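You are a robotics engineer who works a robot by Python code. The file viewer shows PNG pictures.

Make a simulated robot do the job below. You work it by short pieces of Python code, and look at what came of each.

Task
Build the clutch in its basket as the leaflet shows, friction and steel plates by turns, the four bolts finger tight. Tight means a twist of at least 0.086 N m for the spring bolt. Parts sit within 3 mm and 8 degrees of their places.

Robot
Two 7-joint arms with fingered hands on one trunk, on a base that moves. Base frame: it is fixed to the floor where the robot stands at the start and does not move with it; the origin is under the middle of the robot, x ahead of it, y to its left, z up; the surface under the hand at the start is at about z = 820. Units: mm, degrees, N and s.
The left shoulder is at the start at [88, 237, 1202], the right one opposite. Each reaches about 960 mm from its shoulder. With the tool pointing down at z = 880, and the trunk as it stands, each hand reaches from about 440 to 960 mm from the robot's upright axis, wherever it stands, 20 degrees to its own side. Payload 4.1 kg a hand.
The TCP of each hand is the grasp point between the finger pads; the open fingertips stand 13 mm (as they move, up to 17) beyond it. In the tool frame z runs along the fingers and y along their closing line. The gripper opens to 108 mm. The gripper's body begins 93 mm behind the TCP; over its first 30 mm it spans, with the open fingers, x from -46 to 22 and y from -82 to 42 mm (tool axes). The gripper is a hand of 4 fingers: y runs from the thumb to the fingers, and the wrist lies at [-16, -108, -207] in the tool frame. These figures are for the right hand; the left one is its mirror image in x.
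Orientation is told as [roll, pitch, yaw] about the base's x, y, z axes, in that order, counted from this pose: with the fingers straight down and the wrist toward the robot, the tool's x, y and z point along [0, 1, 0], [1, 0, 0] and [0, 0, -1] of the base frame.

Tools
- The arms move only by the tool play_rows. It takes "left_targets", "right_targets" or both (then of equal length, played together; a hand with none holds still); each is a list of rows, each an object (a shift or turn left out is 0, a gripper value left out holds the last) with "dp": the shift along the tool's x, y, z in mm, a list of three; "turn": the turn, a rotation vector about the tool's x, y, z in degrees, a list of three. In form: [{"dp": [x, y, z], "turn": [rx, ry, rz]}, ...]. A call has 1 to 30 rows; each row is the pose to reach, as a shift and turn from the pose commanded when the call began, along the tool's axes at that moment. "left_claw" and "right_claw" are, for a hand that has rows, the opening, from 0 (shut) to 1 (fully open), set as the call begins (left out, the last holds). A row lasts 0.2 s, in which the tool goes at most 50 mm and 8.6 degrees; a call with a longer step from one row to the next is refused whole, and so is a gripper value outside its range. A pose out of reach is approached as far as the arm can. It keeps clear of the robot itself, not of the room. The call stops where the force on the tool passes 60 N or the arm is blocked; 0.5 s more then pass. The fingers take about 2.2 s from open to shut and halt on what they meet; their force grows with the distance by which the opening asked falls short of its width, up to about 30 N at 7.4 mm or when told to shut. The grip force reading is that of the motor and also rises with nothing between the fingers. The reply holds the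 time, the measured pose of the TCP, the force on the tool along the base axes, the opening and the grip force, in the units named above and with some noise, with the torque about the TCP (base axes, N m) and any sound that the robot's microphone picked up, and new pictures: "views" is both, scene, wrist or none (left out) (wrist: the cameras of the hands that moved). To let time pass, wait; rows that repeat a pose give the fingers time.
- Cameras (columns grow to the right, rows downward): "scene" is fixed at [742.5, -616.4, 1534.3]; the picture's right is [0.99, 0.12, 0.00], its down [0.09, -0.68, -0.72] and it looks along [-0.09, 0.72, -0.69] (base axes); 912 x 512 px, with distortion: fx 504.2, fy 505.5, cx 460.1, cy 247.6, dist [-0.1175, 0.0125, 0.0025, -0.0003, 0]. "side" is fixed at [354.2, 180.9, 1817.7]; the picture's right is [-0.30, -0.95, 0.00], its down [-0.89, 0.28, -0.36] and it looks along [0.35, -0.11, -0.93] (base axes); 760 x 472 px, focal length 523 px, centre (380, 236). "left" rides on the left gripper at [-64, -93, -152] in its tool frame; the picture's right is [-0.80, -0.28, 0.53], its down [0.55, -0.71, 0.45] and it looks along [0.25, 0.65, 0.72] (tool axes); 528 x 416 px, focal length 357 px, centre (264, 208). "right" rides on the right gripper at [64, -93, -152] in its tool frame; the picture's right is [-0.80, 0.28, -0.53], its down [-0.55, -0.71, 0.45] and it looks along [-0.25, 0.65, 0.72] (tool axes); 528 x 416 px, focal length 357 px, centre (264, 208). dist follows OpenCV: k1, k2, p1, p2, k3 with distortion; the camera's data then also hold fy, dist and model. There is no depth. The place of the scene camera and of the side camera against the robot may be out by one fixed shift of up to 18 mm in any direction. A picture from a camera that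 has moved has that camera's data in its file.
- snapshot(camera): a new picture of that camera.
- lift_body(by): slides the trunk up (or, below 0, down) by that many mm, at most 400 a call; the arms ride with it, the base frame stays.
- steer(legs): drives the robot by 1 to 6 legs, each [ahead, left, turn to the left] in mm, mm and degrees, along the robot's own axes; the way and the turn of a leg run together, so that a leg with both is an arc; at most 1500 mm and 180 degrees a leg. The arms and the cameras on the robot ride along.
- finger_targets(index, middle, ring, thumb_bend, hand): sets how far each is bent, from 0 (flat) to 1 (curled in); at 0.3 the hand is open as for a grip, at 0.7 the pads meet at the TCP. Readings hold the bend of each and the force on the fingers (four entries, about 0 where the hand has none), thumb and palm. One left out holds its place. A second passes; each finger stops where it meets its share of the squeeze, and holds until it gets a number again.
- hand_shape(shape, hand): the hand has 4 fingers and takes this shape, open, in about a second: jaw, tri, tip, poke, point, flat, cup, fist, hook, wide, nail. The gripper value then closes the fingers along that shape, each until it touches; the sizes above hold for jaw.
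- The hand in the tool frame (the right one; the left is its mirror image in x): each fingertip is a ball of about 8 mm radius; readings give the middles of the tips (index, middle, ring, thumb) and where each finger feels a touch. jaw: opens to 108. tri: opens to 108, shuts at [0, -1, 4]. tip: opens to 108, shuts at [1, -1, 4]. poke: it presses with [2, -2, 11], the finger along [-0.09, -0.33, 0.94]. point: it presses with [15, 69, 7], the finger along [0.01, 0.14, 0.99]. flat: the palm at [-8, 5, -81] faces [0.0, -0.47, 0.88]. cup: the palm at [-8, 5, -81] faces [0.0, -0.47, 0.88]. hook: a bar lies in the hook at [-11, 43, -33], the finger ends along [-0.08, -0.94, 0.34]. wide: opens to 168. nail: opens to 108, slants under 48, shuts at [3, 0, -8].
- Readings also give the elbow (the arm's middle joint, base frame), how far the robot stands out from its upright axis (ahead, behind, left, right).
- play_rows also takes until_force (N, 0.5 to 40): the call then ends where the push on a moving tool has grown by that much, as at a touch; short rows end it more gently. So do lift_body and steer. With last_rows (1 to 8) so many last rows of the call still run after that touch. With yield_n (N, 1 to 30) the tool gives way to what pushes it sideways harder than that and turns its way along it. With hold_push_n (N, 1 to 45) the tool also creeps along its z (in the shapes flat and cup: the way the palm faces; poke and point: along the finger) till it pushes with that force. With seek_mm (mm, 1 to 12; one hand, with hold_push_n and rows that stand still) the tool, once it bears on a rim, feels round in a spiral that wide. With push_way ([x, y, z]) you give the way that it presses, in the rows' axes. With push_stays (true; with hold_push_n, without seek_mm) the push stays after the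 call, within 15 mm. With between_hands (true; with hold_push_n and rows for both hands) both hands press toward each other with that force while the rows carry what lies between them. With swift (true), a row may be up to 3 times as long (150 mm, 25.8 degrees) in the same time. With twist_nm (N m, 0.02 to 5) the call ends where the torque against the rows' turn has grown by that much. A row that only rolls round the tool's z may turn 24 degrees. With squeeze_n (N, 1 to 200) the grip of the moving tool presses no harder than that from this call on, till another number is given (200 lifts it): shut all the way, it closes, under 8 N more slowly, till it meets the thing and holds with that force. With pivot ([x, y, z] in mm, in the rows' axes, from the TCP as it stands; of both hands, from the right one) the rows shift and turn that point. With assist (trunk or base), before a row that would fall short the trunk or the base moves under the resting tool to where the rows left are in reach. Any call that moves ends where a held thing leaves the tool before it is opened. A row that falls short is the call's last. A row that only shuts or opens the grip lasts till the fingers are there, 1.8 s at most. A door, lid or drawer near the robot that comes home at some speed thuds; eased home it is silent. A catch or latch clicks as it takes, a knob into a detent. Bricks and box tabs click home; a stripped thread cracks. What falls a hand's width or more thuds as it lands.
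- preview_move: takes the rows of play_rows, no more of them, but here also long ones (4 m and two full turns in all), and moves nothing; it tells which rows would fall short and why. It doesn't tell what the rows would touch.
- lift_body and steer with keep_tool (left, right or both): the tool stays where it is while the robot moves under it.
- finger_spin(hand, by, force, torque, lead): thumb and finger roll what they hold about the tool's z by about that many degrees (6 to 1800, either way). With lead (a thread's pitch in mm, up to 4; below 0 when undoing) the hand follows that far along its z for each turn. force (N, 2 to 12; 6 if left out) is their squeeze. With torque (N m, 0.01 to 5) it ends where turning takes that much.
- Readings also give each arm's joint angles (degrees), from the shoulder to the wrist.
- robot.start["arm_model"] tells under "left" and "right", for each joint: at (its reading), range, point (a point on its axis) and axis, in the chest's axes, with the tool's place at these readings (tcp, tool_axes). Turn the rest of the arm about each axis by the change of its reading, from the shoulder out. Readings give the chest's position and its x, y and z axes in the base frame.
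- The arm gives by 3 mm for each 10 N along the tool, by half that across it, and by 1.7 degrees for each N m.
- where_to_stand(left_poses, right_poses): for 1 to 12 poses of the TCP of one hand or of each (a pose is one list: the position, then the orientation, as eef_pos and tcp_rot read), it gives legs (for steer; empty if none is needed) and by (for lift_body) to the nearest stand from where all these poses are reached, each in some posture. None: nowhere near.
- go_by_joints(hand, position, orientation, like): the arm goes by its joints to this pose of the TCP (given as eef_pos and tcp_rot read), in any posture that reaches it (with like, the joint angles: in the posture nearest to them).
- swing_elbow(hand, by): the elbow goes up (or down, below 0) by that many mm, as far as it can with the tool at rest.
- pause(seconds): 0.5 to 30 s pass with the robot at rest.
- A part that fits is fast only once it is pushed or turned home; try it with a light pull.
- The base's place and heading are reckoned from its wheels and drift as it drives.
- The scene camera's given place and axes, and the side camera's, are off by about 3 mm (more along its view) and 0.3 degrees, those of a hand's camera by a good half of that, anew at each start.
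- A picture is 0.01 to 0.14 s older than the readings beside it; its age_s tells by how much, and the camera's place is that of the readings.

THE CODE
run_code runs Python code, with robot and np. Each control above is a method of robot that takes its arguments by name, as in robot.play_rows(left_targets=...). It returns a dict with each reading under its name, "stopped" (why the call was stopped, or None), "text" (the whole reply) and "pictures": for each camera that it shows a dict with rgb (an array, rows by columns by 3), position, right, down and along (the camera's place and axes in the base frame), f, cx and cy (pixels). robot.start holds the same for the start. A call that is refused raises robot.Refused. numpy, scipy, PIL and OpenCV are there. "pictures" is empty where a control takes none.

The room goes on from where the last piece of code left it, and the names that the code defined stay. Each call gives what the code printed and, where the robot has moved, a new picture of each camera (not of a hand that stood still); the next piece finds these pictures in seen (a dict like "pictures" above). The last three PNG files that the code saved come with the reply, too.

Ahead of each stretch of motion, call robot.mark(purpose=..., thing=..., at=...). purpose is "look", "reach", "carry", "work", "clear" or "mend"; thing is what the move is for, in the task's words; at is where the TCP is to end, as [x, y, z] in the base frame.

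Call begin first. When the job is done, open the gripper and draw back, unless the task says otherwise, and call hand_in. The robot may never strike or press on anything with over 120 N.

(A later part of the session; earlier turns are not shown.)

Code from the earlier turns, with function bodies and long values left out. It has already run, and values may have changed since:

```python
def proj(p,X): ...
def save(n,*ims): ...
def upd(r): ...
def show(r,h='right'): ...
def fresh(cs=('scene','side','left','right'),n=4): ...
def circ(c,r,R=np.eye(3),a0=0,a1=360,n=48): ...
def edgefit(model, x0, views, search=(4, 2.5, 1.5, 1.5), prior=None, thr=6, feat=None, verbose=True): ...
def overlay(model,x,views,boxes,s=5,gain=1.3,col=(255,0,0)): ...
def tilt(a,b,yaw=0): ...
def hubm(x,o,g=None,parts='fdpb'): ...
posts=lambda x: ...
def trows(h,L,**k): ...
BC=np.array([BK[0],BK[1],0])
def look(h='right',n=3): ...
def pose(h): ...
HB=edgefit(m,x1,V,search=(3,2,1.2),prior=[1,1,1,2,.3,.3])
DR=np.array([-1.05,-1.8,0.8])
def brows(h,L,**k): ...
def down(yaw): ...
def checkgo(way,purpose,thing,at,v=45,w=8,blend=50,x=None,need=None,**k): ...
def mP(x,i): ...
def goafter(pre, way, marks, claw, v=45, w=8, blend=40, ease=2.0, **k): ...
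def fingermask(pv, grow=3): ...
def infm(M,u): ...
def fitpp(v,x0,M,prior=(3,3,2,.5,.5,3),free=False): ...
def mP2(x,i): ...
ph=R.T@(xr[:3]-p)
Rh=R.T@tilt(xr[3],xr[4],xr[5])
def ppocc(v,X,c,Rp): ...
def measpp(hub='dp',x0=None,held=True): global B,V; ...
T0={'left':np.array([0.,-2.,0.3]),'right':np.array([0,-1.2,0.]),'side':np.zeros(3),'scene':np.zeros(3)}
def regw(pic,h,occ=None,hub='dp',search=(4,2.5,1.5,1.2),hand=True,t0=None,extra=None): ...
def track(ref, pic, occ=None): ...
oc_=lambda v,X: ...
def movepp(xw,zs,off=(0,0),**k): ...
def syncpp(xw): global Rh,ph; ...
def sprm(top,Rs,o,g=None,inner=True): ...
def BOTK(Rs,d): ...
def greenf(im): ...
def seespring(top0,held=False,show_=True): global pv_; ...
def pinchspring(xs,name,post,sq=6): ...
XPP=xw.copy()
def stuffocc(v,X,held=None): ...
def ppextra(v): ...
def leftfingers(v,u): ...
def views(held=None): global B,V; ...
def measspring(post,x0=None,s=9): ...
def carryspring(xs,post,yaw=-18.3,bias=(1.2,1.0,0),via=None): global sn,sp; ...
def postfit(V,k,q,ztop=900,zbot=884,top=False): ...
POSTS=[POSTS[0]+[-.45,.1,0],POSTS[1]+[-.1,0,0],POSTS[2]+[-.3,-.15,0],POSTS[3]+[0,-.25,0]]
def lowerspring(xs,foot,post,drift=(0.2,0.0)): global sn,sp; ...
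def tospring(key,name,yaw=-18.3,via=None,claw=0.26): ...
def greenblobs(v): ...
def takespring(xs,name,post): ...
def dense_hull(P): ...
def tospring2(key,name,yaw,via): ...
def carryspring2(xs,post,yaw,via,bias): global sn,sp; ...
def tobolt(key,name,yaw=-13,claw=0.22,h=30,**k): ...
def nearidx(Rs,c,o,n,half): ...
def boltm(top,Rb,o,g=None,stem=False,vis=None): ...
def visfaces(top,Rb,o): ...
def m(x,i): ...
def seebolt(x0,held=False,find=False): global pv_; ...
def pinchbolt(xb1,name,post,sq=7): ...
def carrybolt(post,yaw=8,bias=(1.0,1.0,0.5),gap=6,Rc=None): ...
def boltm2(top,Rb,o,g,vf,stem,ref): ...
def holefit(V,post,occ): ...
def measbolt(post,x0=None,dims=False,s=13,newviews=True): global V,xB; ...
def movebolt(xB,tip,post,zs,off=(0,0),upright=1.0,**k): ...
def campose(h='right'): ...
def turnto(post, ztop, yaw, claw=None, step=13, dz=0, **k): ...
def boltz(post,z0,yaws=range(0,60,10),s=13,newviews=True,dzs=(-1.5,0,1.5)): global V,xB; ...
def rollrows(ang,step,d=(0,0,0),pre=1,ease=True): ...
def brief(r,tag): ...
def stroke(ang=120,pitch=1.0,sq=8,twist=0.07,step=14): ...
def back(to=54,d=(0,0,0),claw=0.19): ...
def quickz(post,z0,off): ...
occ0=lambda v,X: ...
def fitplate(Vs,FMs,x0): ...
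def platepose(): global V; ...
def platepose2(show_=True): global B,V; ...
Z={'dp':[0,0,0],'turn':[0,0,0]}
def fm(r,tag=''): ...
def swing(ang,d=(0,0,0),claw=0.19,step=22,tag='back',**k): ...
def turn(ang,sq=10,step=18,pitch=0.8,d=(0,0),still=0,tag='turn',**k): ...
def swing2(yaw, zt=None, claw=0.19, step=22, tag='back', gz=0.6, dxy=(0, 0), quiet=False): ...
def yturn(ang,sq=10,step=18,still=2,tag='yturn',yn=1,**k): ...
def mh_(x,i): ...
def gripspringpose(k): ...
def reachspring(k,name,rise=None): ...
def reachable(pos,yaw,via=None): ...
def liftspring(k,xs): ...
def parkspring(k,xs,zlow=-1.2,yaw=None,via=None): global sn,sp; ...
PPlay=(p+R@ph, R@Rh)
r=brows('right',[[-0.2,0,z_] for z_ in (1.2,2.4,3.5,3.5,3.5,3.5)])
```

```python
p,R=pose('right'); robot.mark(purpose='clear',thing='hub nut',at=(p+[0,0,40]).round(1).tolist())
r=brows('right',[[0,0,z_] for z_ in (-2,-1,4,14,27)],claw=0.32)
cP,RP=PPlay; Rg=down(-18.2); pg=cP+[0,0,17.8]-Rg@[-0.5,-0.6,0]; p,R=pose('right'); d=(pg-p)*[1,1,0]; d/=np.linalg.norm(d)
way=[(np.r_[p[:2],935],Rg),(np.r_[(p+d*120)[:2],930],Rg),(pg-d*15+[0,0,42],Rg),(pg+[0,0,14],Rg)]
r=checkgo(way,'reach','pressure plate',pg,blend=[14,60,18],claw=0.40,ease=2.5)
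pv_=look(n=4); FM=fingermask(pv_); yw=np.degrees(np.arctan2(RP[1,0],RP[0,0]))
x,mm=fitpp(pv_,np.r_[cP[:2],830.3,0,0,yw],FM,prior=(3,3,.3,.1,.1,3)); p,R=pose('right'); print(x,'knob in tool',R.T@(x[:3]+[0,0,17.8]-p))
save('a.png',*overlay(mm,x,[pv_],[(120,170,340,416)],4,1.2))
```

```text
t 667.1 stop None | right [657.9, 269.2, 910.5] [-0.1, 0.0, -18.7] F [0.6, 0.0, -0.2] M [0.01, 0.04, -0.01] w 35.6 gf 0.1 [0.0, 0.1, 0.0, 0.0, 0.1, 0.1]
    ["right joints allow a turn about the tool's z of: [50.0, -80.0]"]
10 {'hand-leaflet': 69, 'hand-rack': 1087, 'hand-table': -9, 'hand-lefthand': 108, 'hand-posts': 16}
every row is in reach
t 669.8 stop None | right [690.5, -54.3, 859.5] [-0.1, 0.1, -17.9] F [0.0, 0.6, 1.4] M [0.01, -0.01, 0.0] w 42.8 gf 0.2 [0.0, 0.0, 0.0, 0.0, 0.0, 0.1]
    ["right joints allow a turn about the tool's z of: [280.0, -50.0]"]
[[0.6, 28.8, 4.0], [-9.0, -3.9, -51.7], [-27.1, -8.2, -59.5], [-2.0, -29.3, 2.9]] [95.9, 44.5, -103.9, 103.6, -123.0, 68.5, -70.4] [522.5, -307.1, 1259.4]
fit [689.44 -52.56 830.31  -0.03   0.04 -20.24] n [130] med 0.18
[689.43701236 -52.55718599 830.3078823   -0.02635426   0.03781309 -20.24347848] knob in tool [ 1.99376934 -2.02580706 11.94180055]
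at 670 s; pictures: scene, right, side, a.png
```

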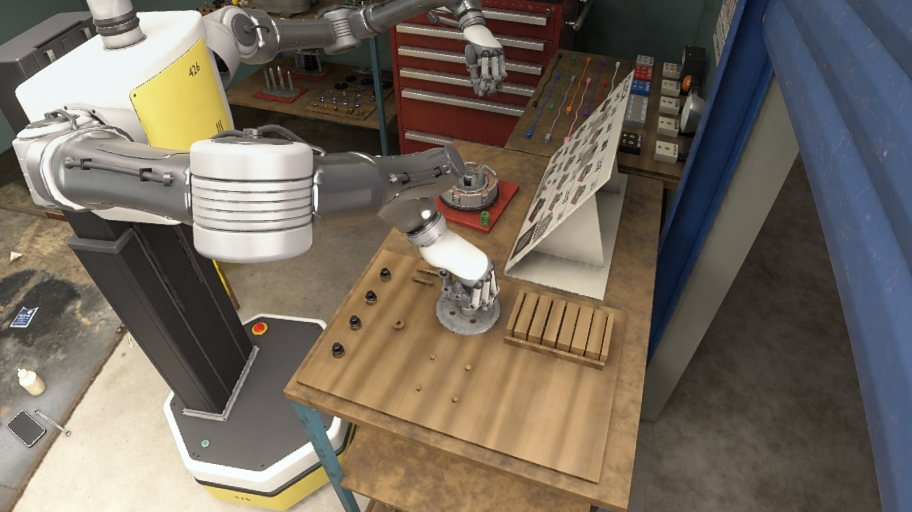

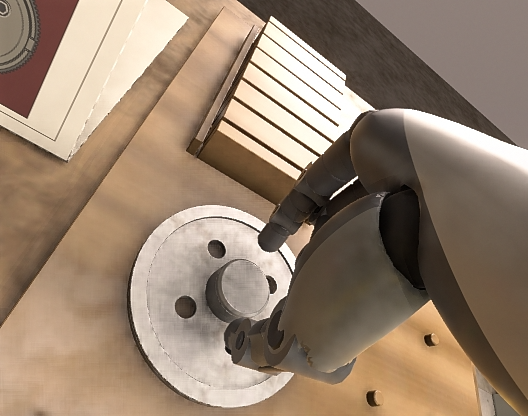

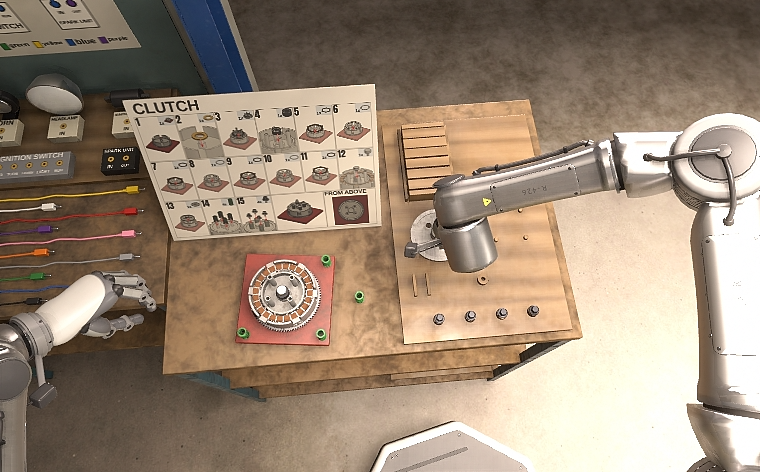

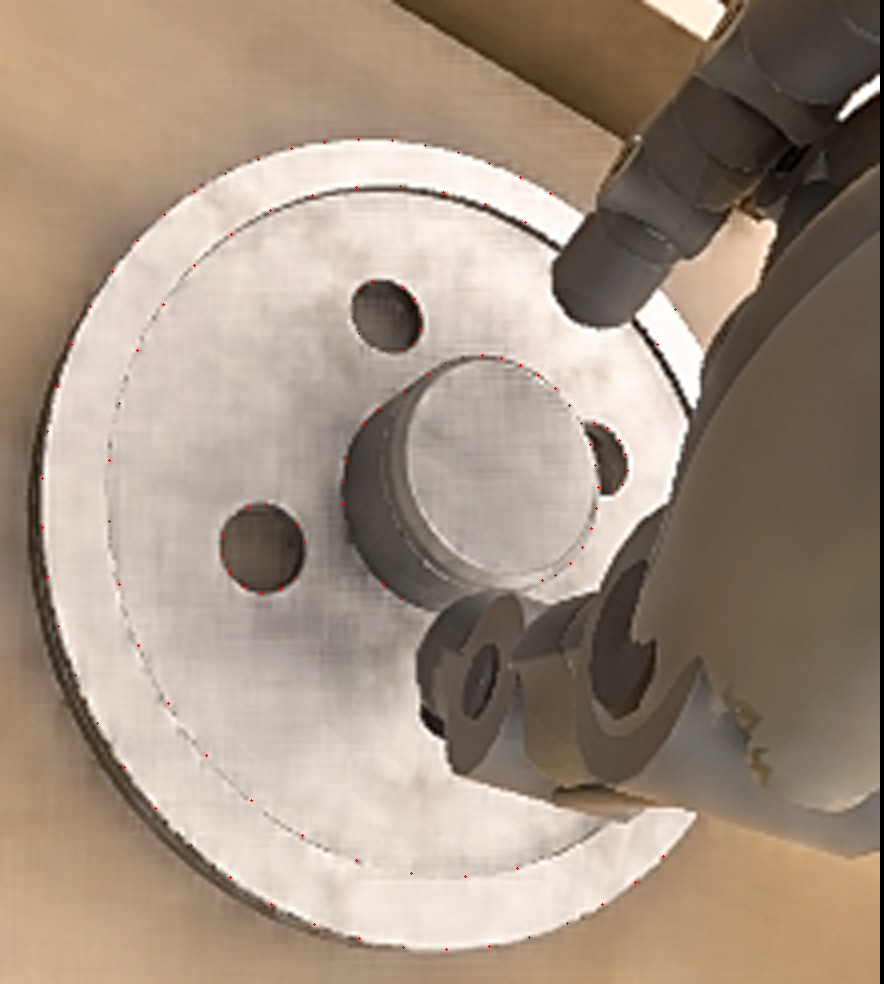

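```python
p,R=pose('right'); d=R.T@(x[:3]+[0,0,17.8]-p)-[-0.4,-0.7,0]
r=trows('right',[d*[.7,.7,.4],d*[1,1,.8],d],until_force=4)
pv_=look(n=4); x,mm=fitpp(pv_,x,fingermask(pv_),prior=(3,3,.3,.1,.1,3)); p,R=pose('right'); k=R.T@(x[:3]+[0,0,17.8]-p); print('knob',k.round(2)); d=np.clip(k-[-0.4,-0.7,0],-1.5,1.5)
r=trows('right',[d,d,d,d],claw=0.2,squeeze_n=16); print(r['right_fingertips'],r['right_touch'])
assert 25<r['right_grip_width']<35 and np.linalg.norm(r['right_contact_force'])<5
robot.mark(purpose='carry',thing='pressure plate',at=(XPP[:3]+DR+[0,0,18]).round(1).tolist())
r=brows('right',[[0,0,z_] for z_ in (3,10,22,36)]); p,R=pose('right')
pv_=look(n=4); x,mm=fitpp(pv_,np.r_[p+R@[-0.4,-0.7,18],0,0,x[5]],fingermask(pv_),prior=(3,3,1.5,3,3,3)); syncpp(np.r_[x[:3]-DR,x[3:]]); print(ph)
save('a.png',*overlay(mm,x,[pv_],[(120,170,340,416)],4,1.2))
```

```text
t 670.7 stop None | right [689.8, -51.9, 848.6] [-0.2, 0.1, -17.9] F [-0.4, 0.5, 0.1] M [-0.01, 0.02, 0.01] w 42.8 gf 0.0 [0.1, 0.0, 0.1, 0.0, 0.0, 0.1]
    ["right joints allow a turn about the tool's z of: [280.0, -60.0]"]
fit [689.31 -52.99 830.42  -0.07   0.05 -20.2 ] n [111] med 0.22
knob [-0.98 -0.01 -0.38]
t 671.9 stop None | right [690.2, -52.4, 848.4] [-0.1, 0.1, -17.9] F [0.0, -0.4, -0.2] M [0.04, 0.0, -0.01] w 29.9 gf 16.2 [14.0, 0.1, 0.1, 0.1, 14.1, 0.1]
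    ["right joints allow a turn about the tool's z of: [280.0, -60.0]"]
[[1.4, 20.2, 3.4], [-9.0, -3.7, -55.6], [-27.1, -8.3, -63.6], [-1.6, -21.7, 1.5]] [[-0.5, 16.4, 3.2], None, None, [0.0, -15.7, 1.8]]
t 673.2 stop None | right [688.4, -52.0, 884.9] [-0.1, 0.0, -17.9] F [-0.2, 0.8, -1.8] M [0.01, -0.02, 0.0] w 28.6 gf 16.0 [14.6, 0.2, 0.0, 0.0, 14.7, 0.0]
    ["right joints allow a turn about the tool's z of: [280.0, -50.0]"]
fit [688.48 -52.54 867.02   0.29  -0.29 -20.42] n [107] med 0.2
[-0.04793021 -0.63882144 17.48000741]
at 673 s; pictures: scene, right, side, a.png
```

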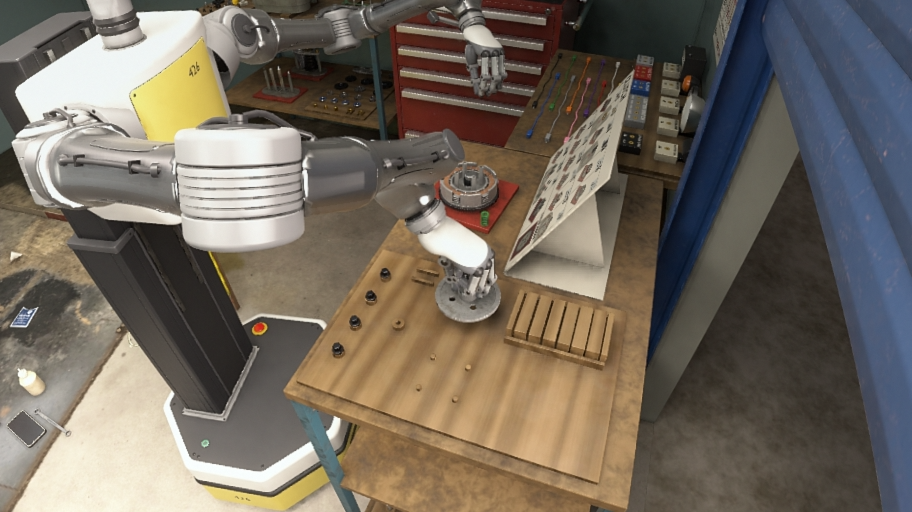

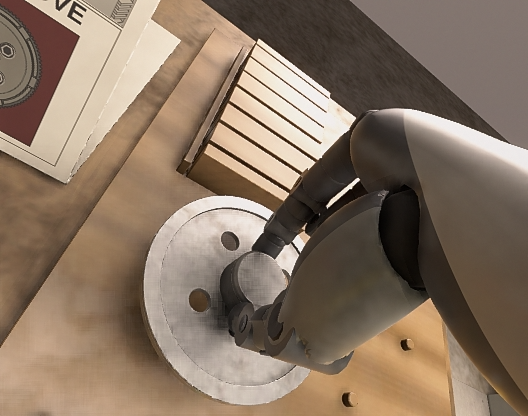

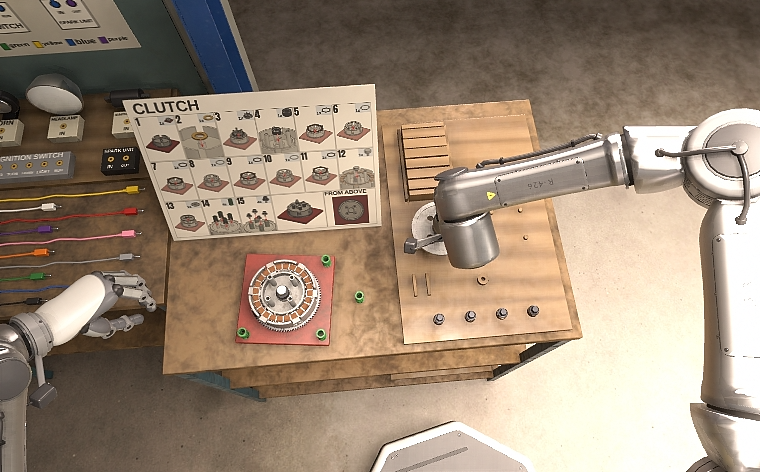

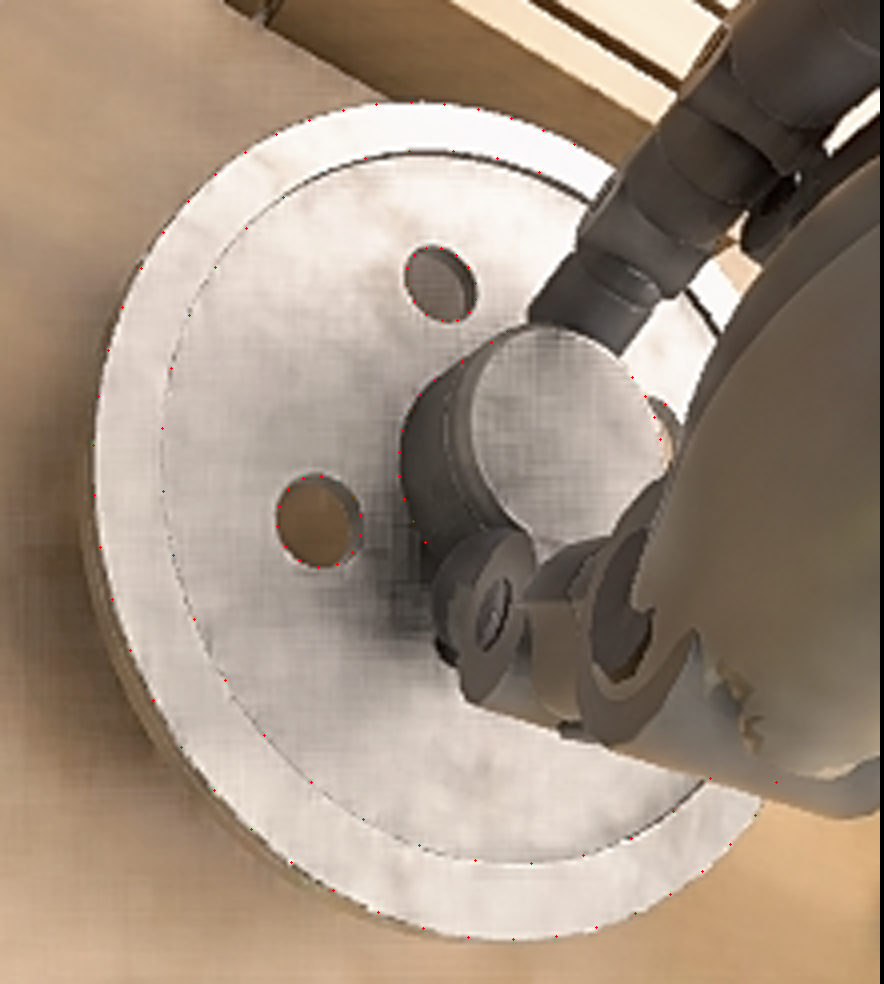

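```python
B=fresh(('left','side'),n=8)
Vh=[regw(B[h],h,None,hub=None,t0=T0[h]) for h in ('left','side')]; print([v['regx'].round(1) for v in Vh])
for vs in ([Vh[0]],[Vh[1]],Vh):
    m=lambda x,i:hubm(np.r_[x[0],x[1],HB[2],x[2],0,0],vs[i]['position'],parts='dp')
    xh_=edgefit(m,np.r_[HB[:2],HB[3]],vs,search=(2.5,1.5,1.2),prior=(2,2,3)); print(xh_-np.r_[HB[:2],HB[3]])
bx=[]
for v in Vh:
    u=proj(v,np.vstack([circ(BC+[0,0,903],50)[0],circ(BC+[0,0,865],66)[0]])); lo=np.maximum(u.min(0)-6,0).astype(int); hi=(u.max(0)+6).astype(int); bx.append((lo[0],lo[1],hi[0],hi[1]))
save('a.png',*overlay(m,xh_,Vh,bx,6.5,1))
```

```text
[array([-2.7, -1.3,  2.6]), array([-1.5, -0.8,  4.2])]
fit [655.96 268.85  72.8 ] n [108] med 0.2
[ 0.46783459 -0.44771906  1.12165678]
fit [656.44 269.31  71.4 ] n [113] med 0.25
[ 0.94291546  0.00503696 -0.2827116 ]
fit [656.03 268.99  72.35] n [106, 101] med 0.28
[ 0.54000055 -0.31213894  0.67291026]
at 673 s; pictures: a.png
```

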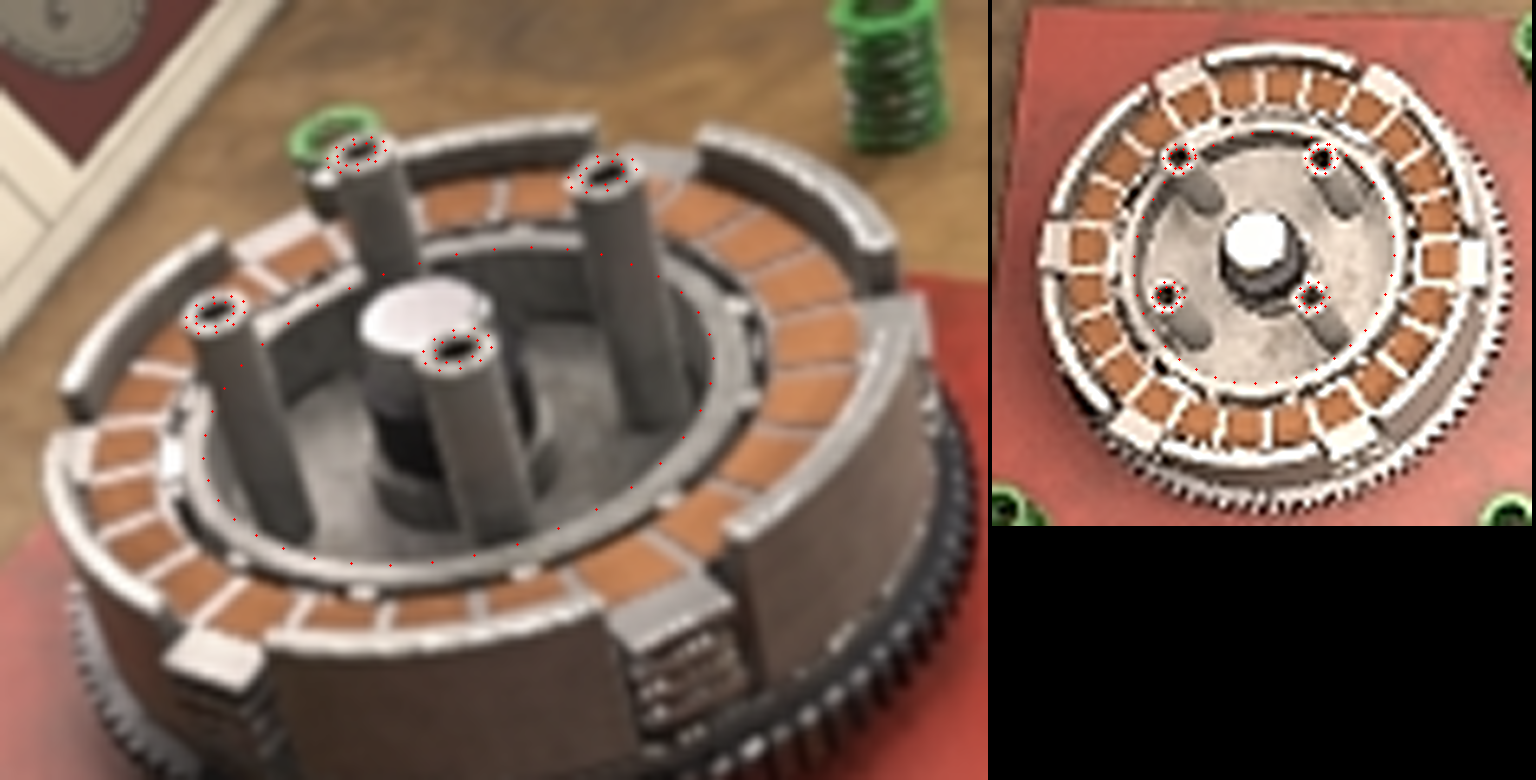

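```python
HBold=HB.copy(); HB=HB+[0.3,-0.25,0,0.6,0,0]; HC=np.r_[HB[:2],0]
PO=posts(HB); POSTS=[PO[np.argmin(np.linalg.norm(PO-q,axis=1))].copy() for q in POSTS]; print(POSTS)
p,R=pose('right'); Rg=tilt(0,0,HB[3]-90)@Rh.T; hov=HC+[0,0,910]+DR+[0.6,1.0,0.8]-Rg@ph; d=(hov-p)*[1,1,0]; d/=np.linalg.norm(d)
way=[(np.r_[(p+d*60)[:2],hov[2]+10],Rg),(hov-d*10+[0,0,14],Rg),(hov,Rg)]
r=checkgo(way,None,'',hov,v=40,blend=[40,12],hold=1)
x=measpp(hub='p')
```

```text
[array([668.67455648, 244.07661649, 902.89847136]), array([630.82030722, 256.17107031, 902.89847136]), array([680.7690103 , 281.93086574, 902.89847136]), array([642.91476104, 294.02531956, 902.89847136])]
11 {'hand-leaflet': 78, 'hand-rack': 1113, 'hand-table': 26, 'hand-lefthand': 113, 'hand-posts': 15}
every row is in reach
t 676.0 stop None | right [657.0, 269.6, 932.2] [-0.3, 0.2, -15.4] F [0.1, -0.2, -1.4] M [-0.02, 0.01, -0.03] w 28.6 gf 16.4 [14.5, 0.0, 0.0, 0.0, 14.6, 0.1]
    ["right joints allow a turn about the tool's z of: [50.0, -80.0]"]
[[1.4, 20.2, 3.4], [-9.2, -2.7, -63.3], [-26.6, -3.6, -70.9], [-2.3, -20.5, 1.9]] [106.7, 4.5, -91.6, 68.6, -107.5, 81.1, -75.4] [517.7, -31.6, 1257.9]
reg [[-2.5, -1.9, 2.4], [-1.7, -2.5, -0.3]] [113, 96]
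fit [656.   269.51 912.27   0.37   0.16 -17.96] n [101, 107] med 0.24
off [  0.2    0.46 912.27] tilt [0.37 0.16] yaw err -0.24
at 676 s; pictures: scene, right, side, a.png
```

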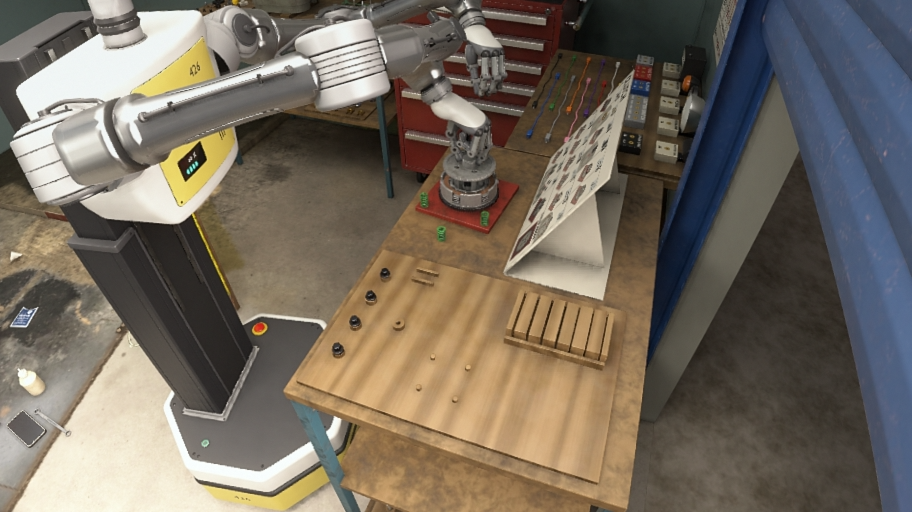

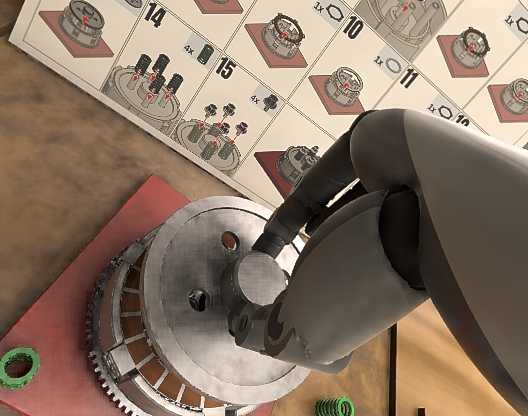

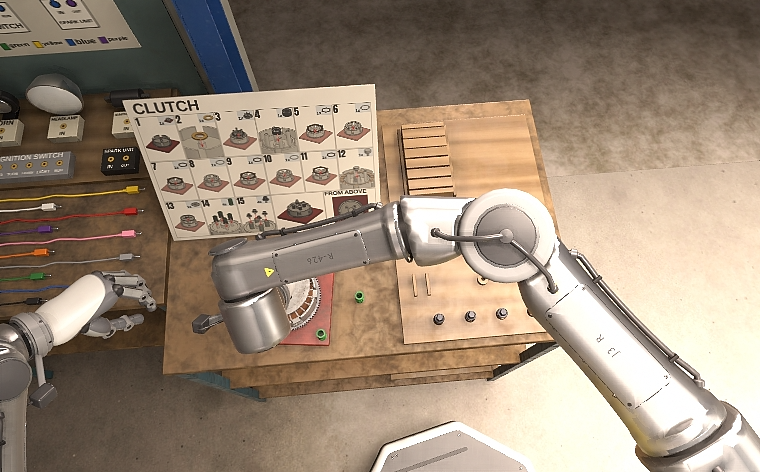

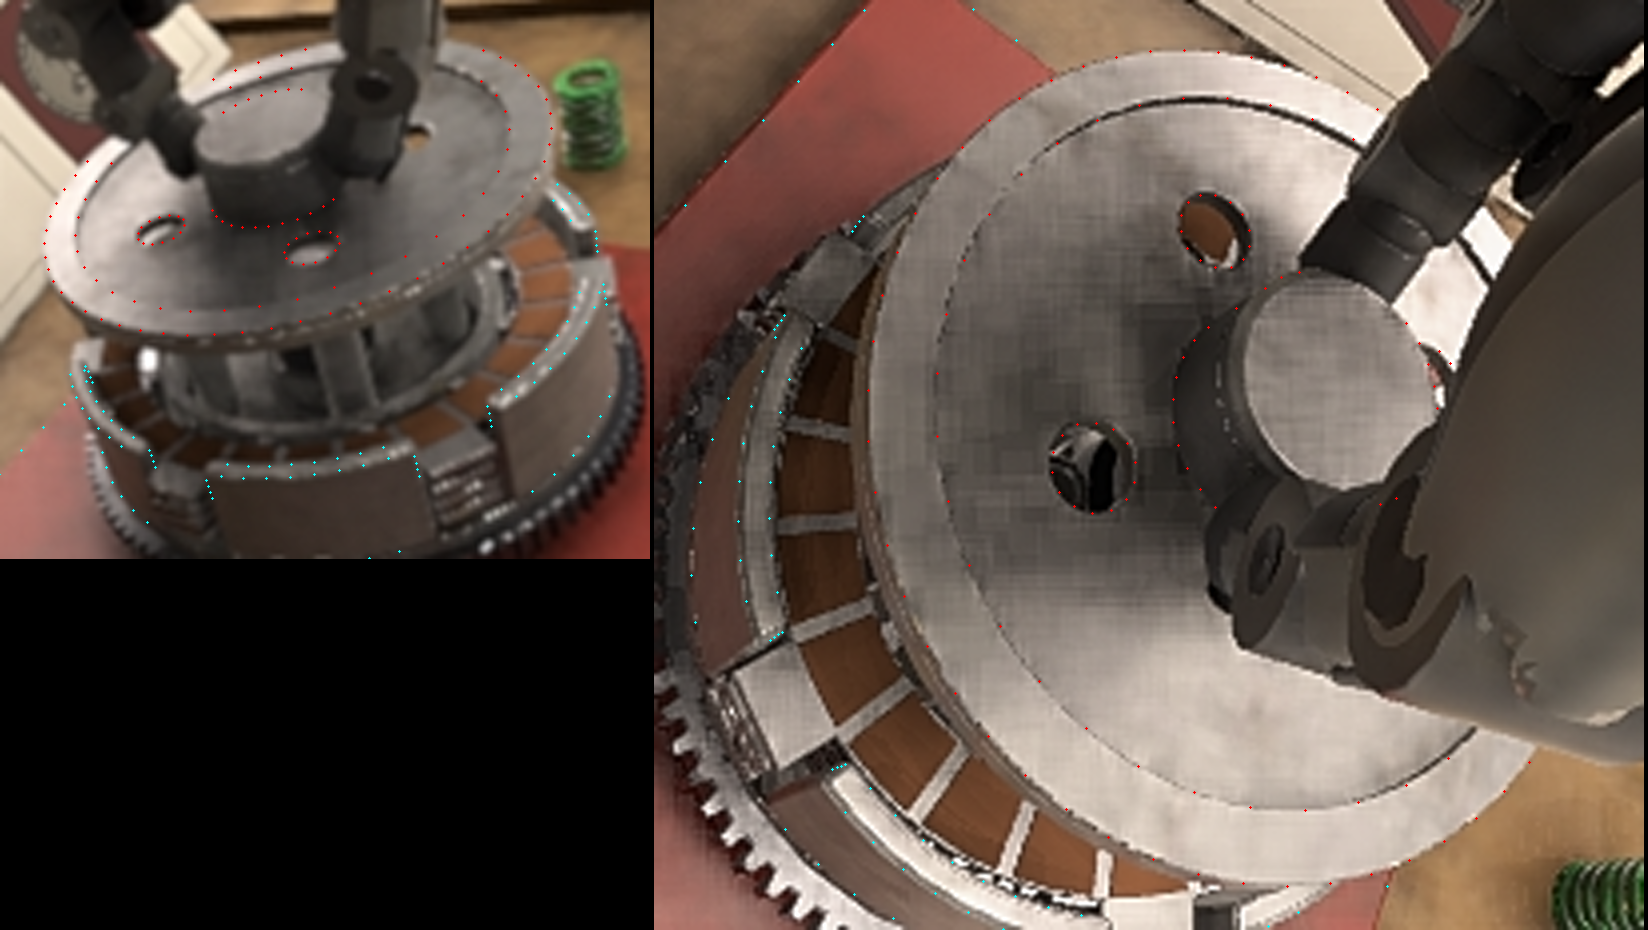

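```python
syncpp(x); r=movepp(x,(909.5,906.5,904.8),until_force=2.0); x=measpp(hub='p')
```

```text
t 677.1 stop None | right [657.4, 268.9, 921.8] [-0.8, 0.0, -15.3] F [-0.2, -0.2, -1.2] M [-0.01, 0.0, 0.01] w 28.6 gf 15.9 [14.7, 0.1, 0.1, 0.1, 14.6, 0.0]
    ["right joints allow a turn about the tool's z of: [50.0, -80.0]"]
moved [ 0.1  -1.1  -8.76]
reg [[-1.8, -2.7, 1.7], [-0.5, -1.7, -1.5]] [109, 97]
fit [656.87 268.63 903.84  -0.09   0.15 -18.  ] n [97, 105] med 0.22
off [  1.08  -0.42 903.84] tilt [-0.09  0.15] yaw err -0.28
at 677 s; pictures: scene, right, side, a.png
```

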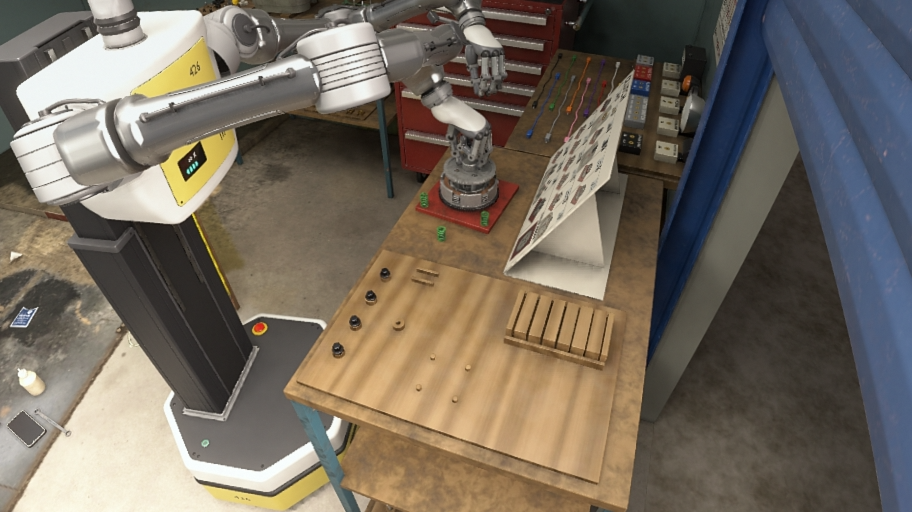

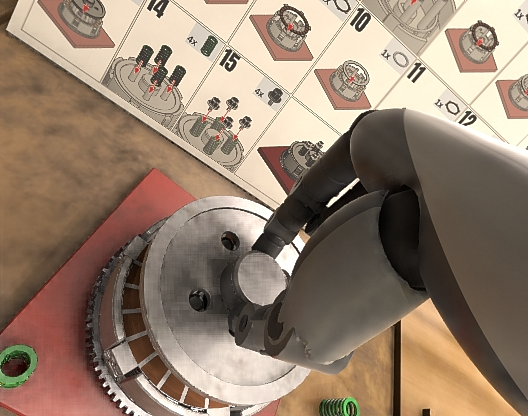

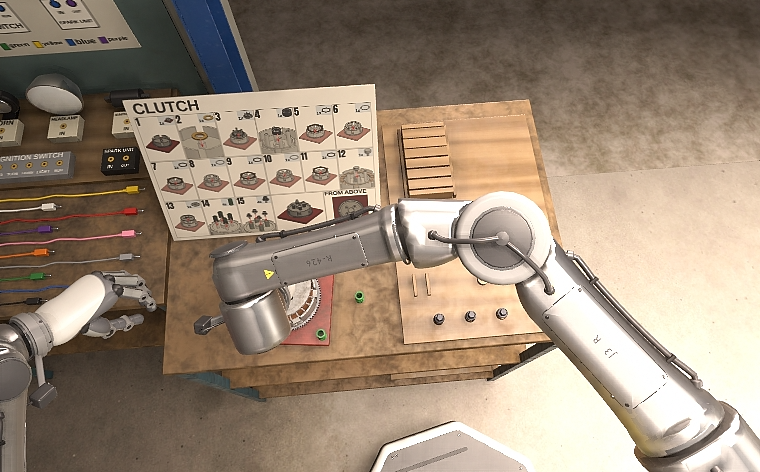

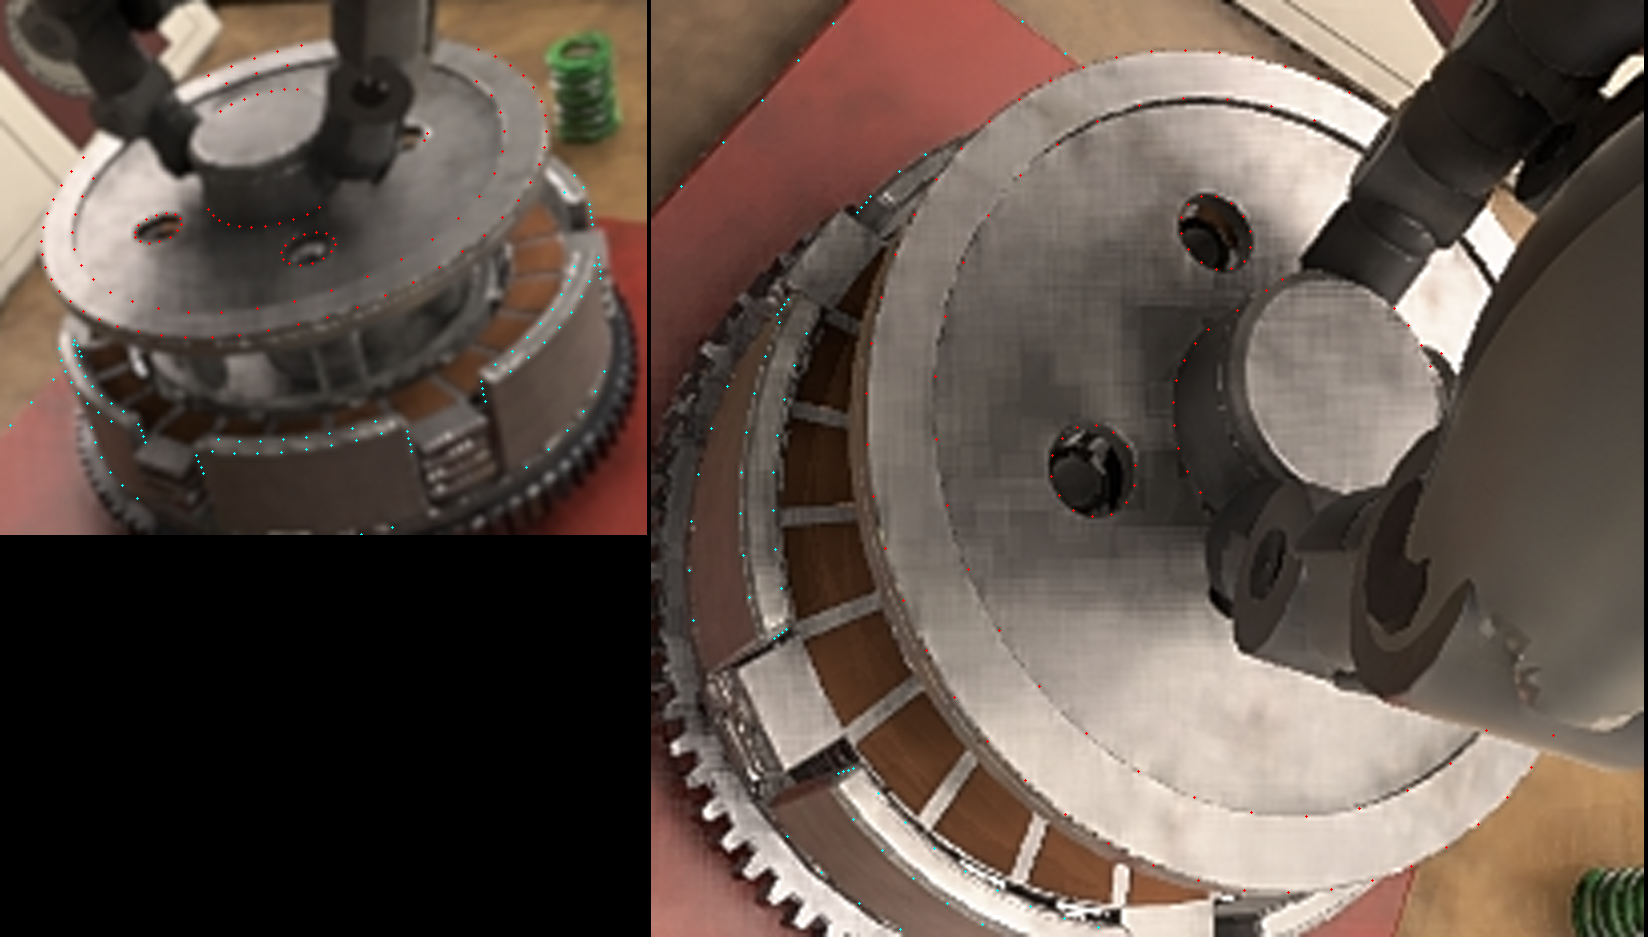

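```python
syncpp(x); r=movepp(x,(903.8,903.2,901.5,899,895.5,892),off=(-0.1,0.1),until_force=2.0); x=measpp(hub='p')
```

```text
t 678.7 stop None | right [655.9, 268.5, 910.3] [-0.3, -0.2, -14.8] F [-0.5, 0.4, -1.4] M [0.0, -0.04, -0.03] w 28.6 gf 15.7 [14.5, 0.0, 0.0, 0.0, 14.6, 0.0]
    ["right joints allow a turn about the tool's z of: [50.0, -80.0]"]
moved [ -1.02  -0.13 -12.07]
reg [[-0.8, -4.0, -0.4], [-1.8, -1.9, 0.3]] [142, 144]
fit [656.38 268.13 890.14   0.68  -1.03 -17.76] n [89, 79] med 0.21
off [  0.59  -0.92 890.14] tilt [ 0.68 -1.03] yaw err -0.04
at 679 s; pictures: scene, right, side, a.png
```

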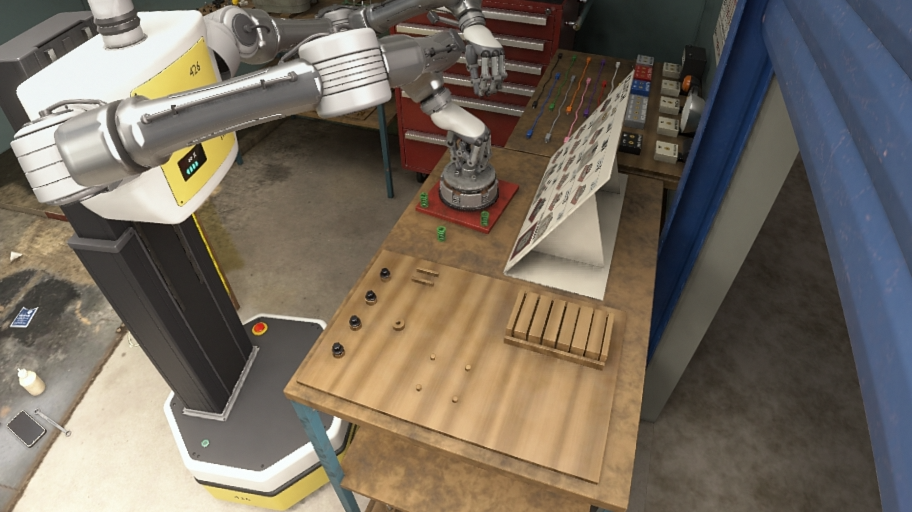

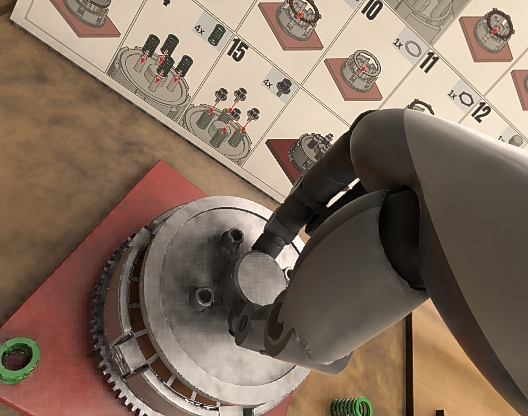

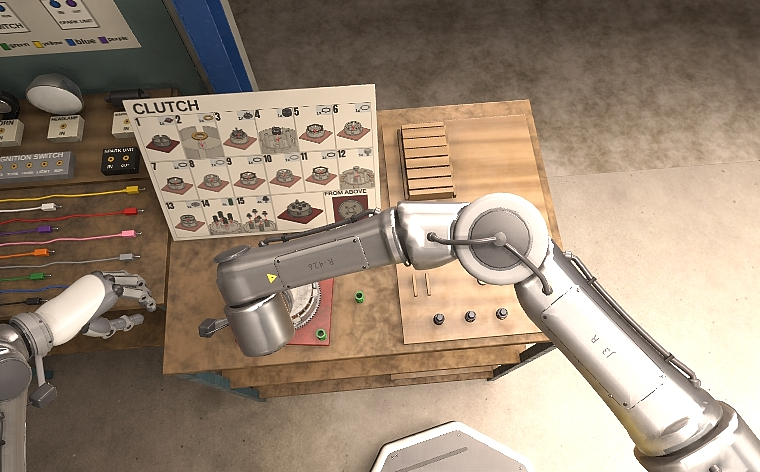

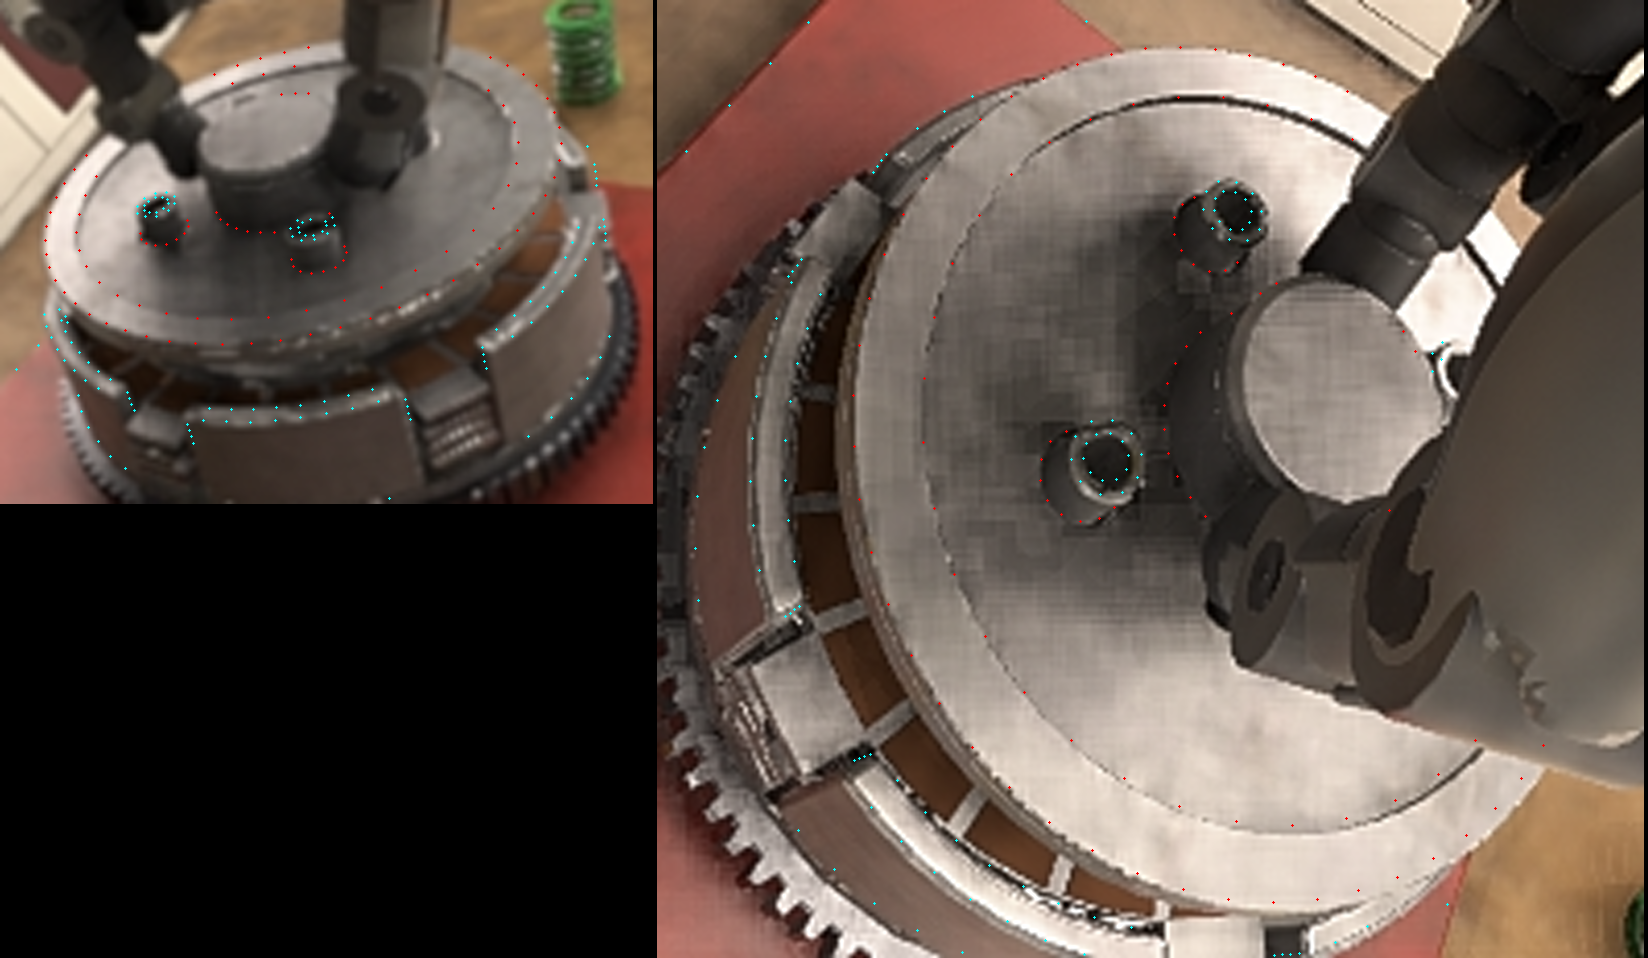

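```python
x[3:5]*=0.5; syncpp(x); r=movepp(x,(887,883,879.5,876.5,874.8,873.5,872.3,871.3),until_force=2.5); x=measpp(hub='p',x0=np.r_[HC[:2],873.8,0,0,HB[3]-90])
```

```text
t 681.2 stop stopped in row 8 (right hand): the force on the tool changed by as much as was asked; the commanded pose now lies on the row's line, as far along as the tool got | right [656.4, 270.7, 893.6] [-1.1, 0.1, -14.8] F [-0.5, 0.5, 0.4] M [0.02, -0.04, 0.0] w 26.8 gf 15.7 [14.2, 0.1, 0.0, 0.0, 15.0, 0.0]
    ["right joints allow a turn about the tool's z of: [50.0, -80.0]", "stopped in row 8 (right hand): the force on the tool changed by as much as was asked; the commanded pose now lies on the row's line, as far along as the tool got"]
moved [ -0.3    2.19 -17.5 ]
reg [[-1.7, -3.5, 0.9], [-0.6, -3.3, -0.4]] [129, 164]
fit [655.86 268.76 873.85   0.12   0.1  -19.86] n [71, 86] med 0.19
off [  0.06  -0.3  873.85] tilt [0.12 0.1 ] yaw err -2.14
at 681 s; pictures: scene, right, side, a.png
```

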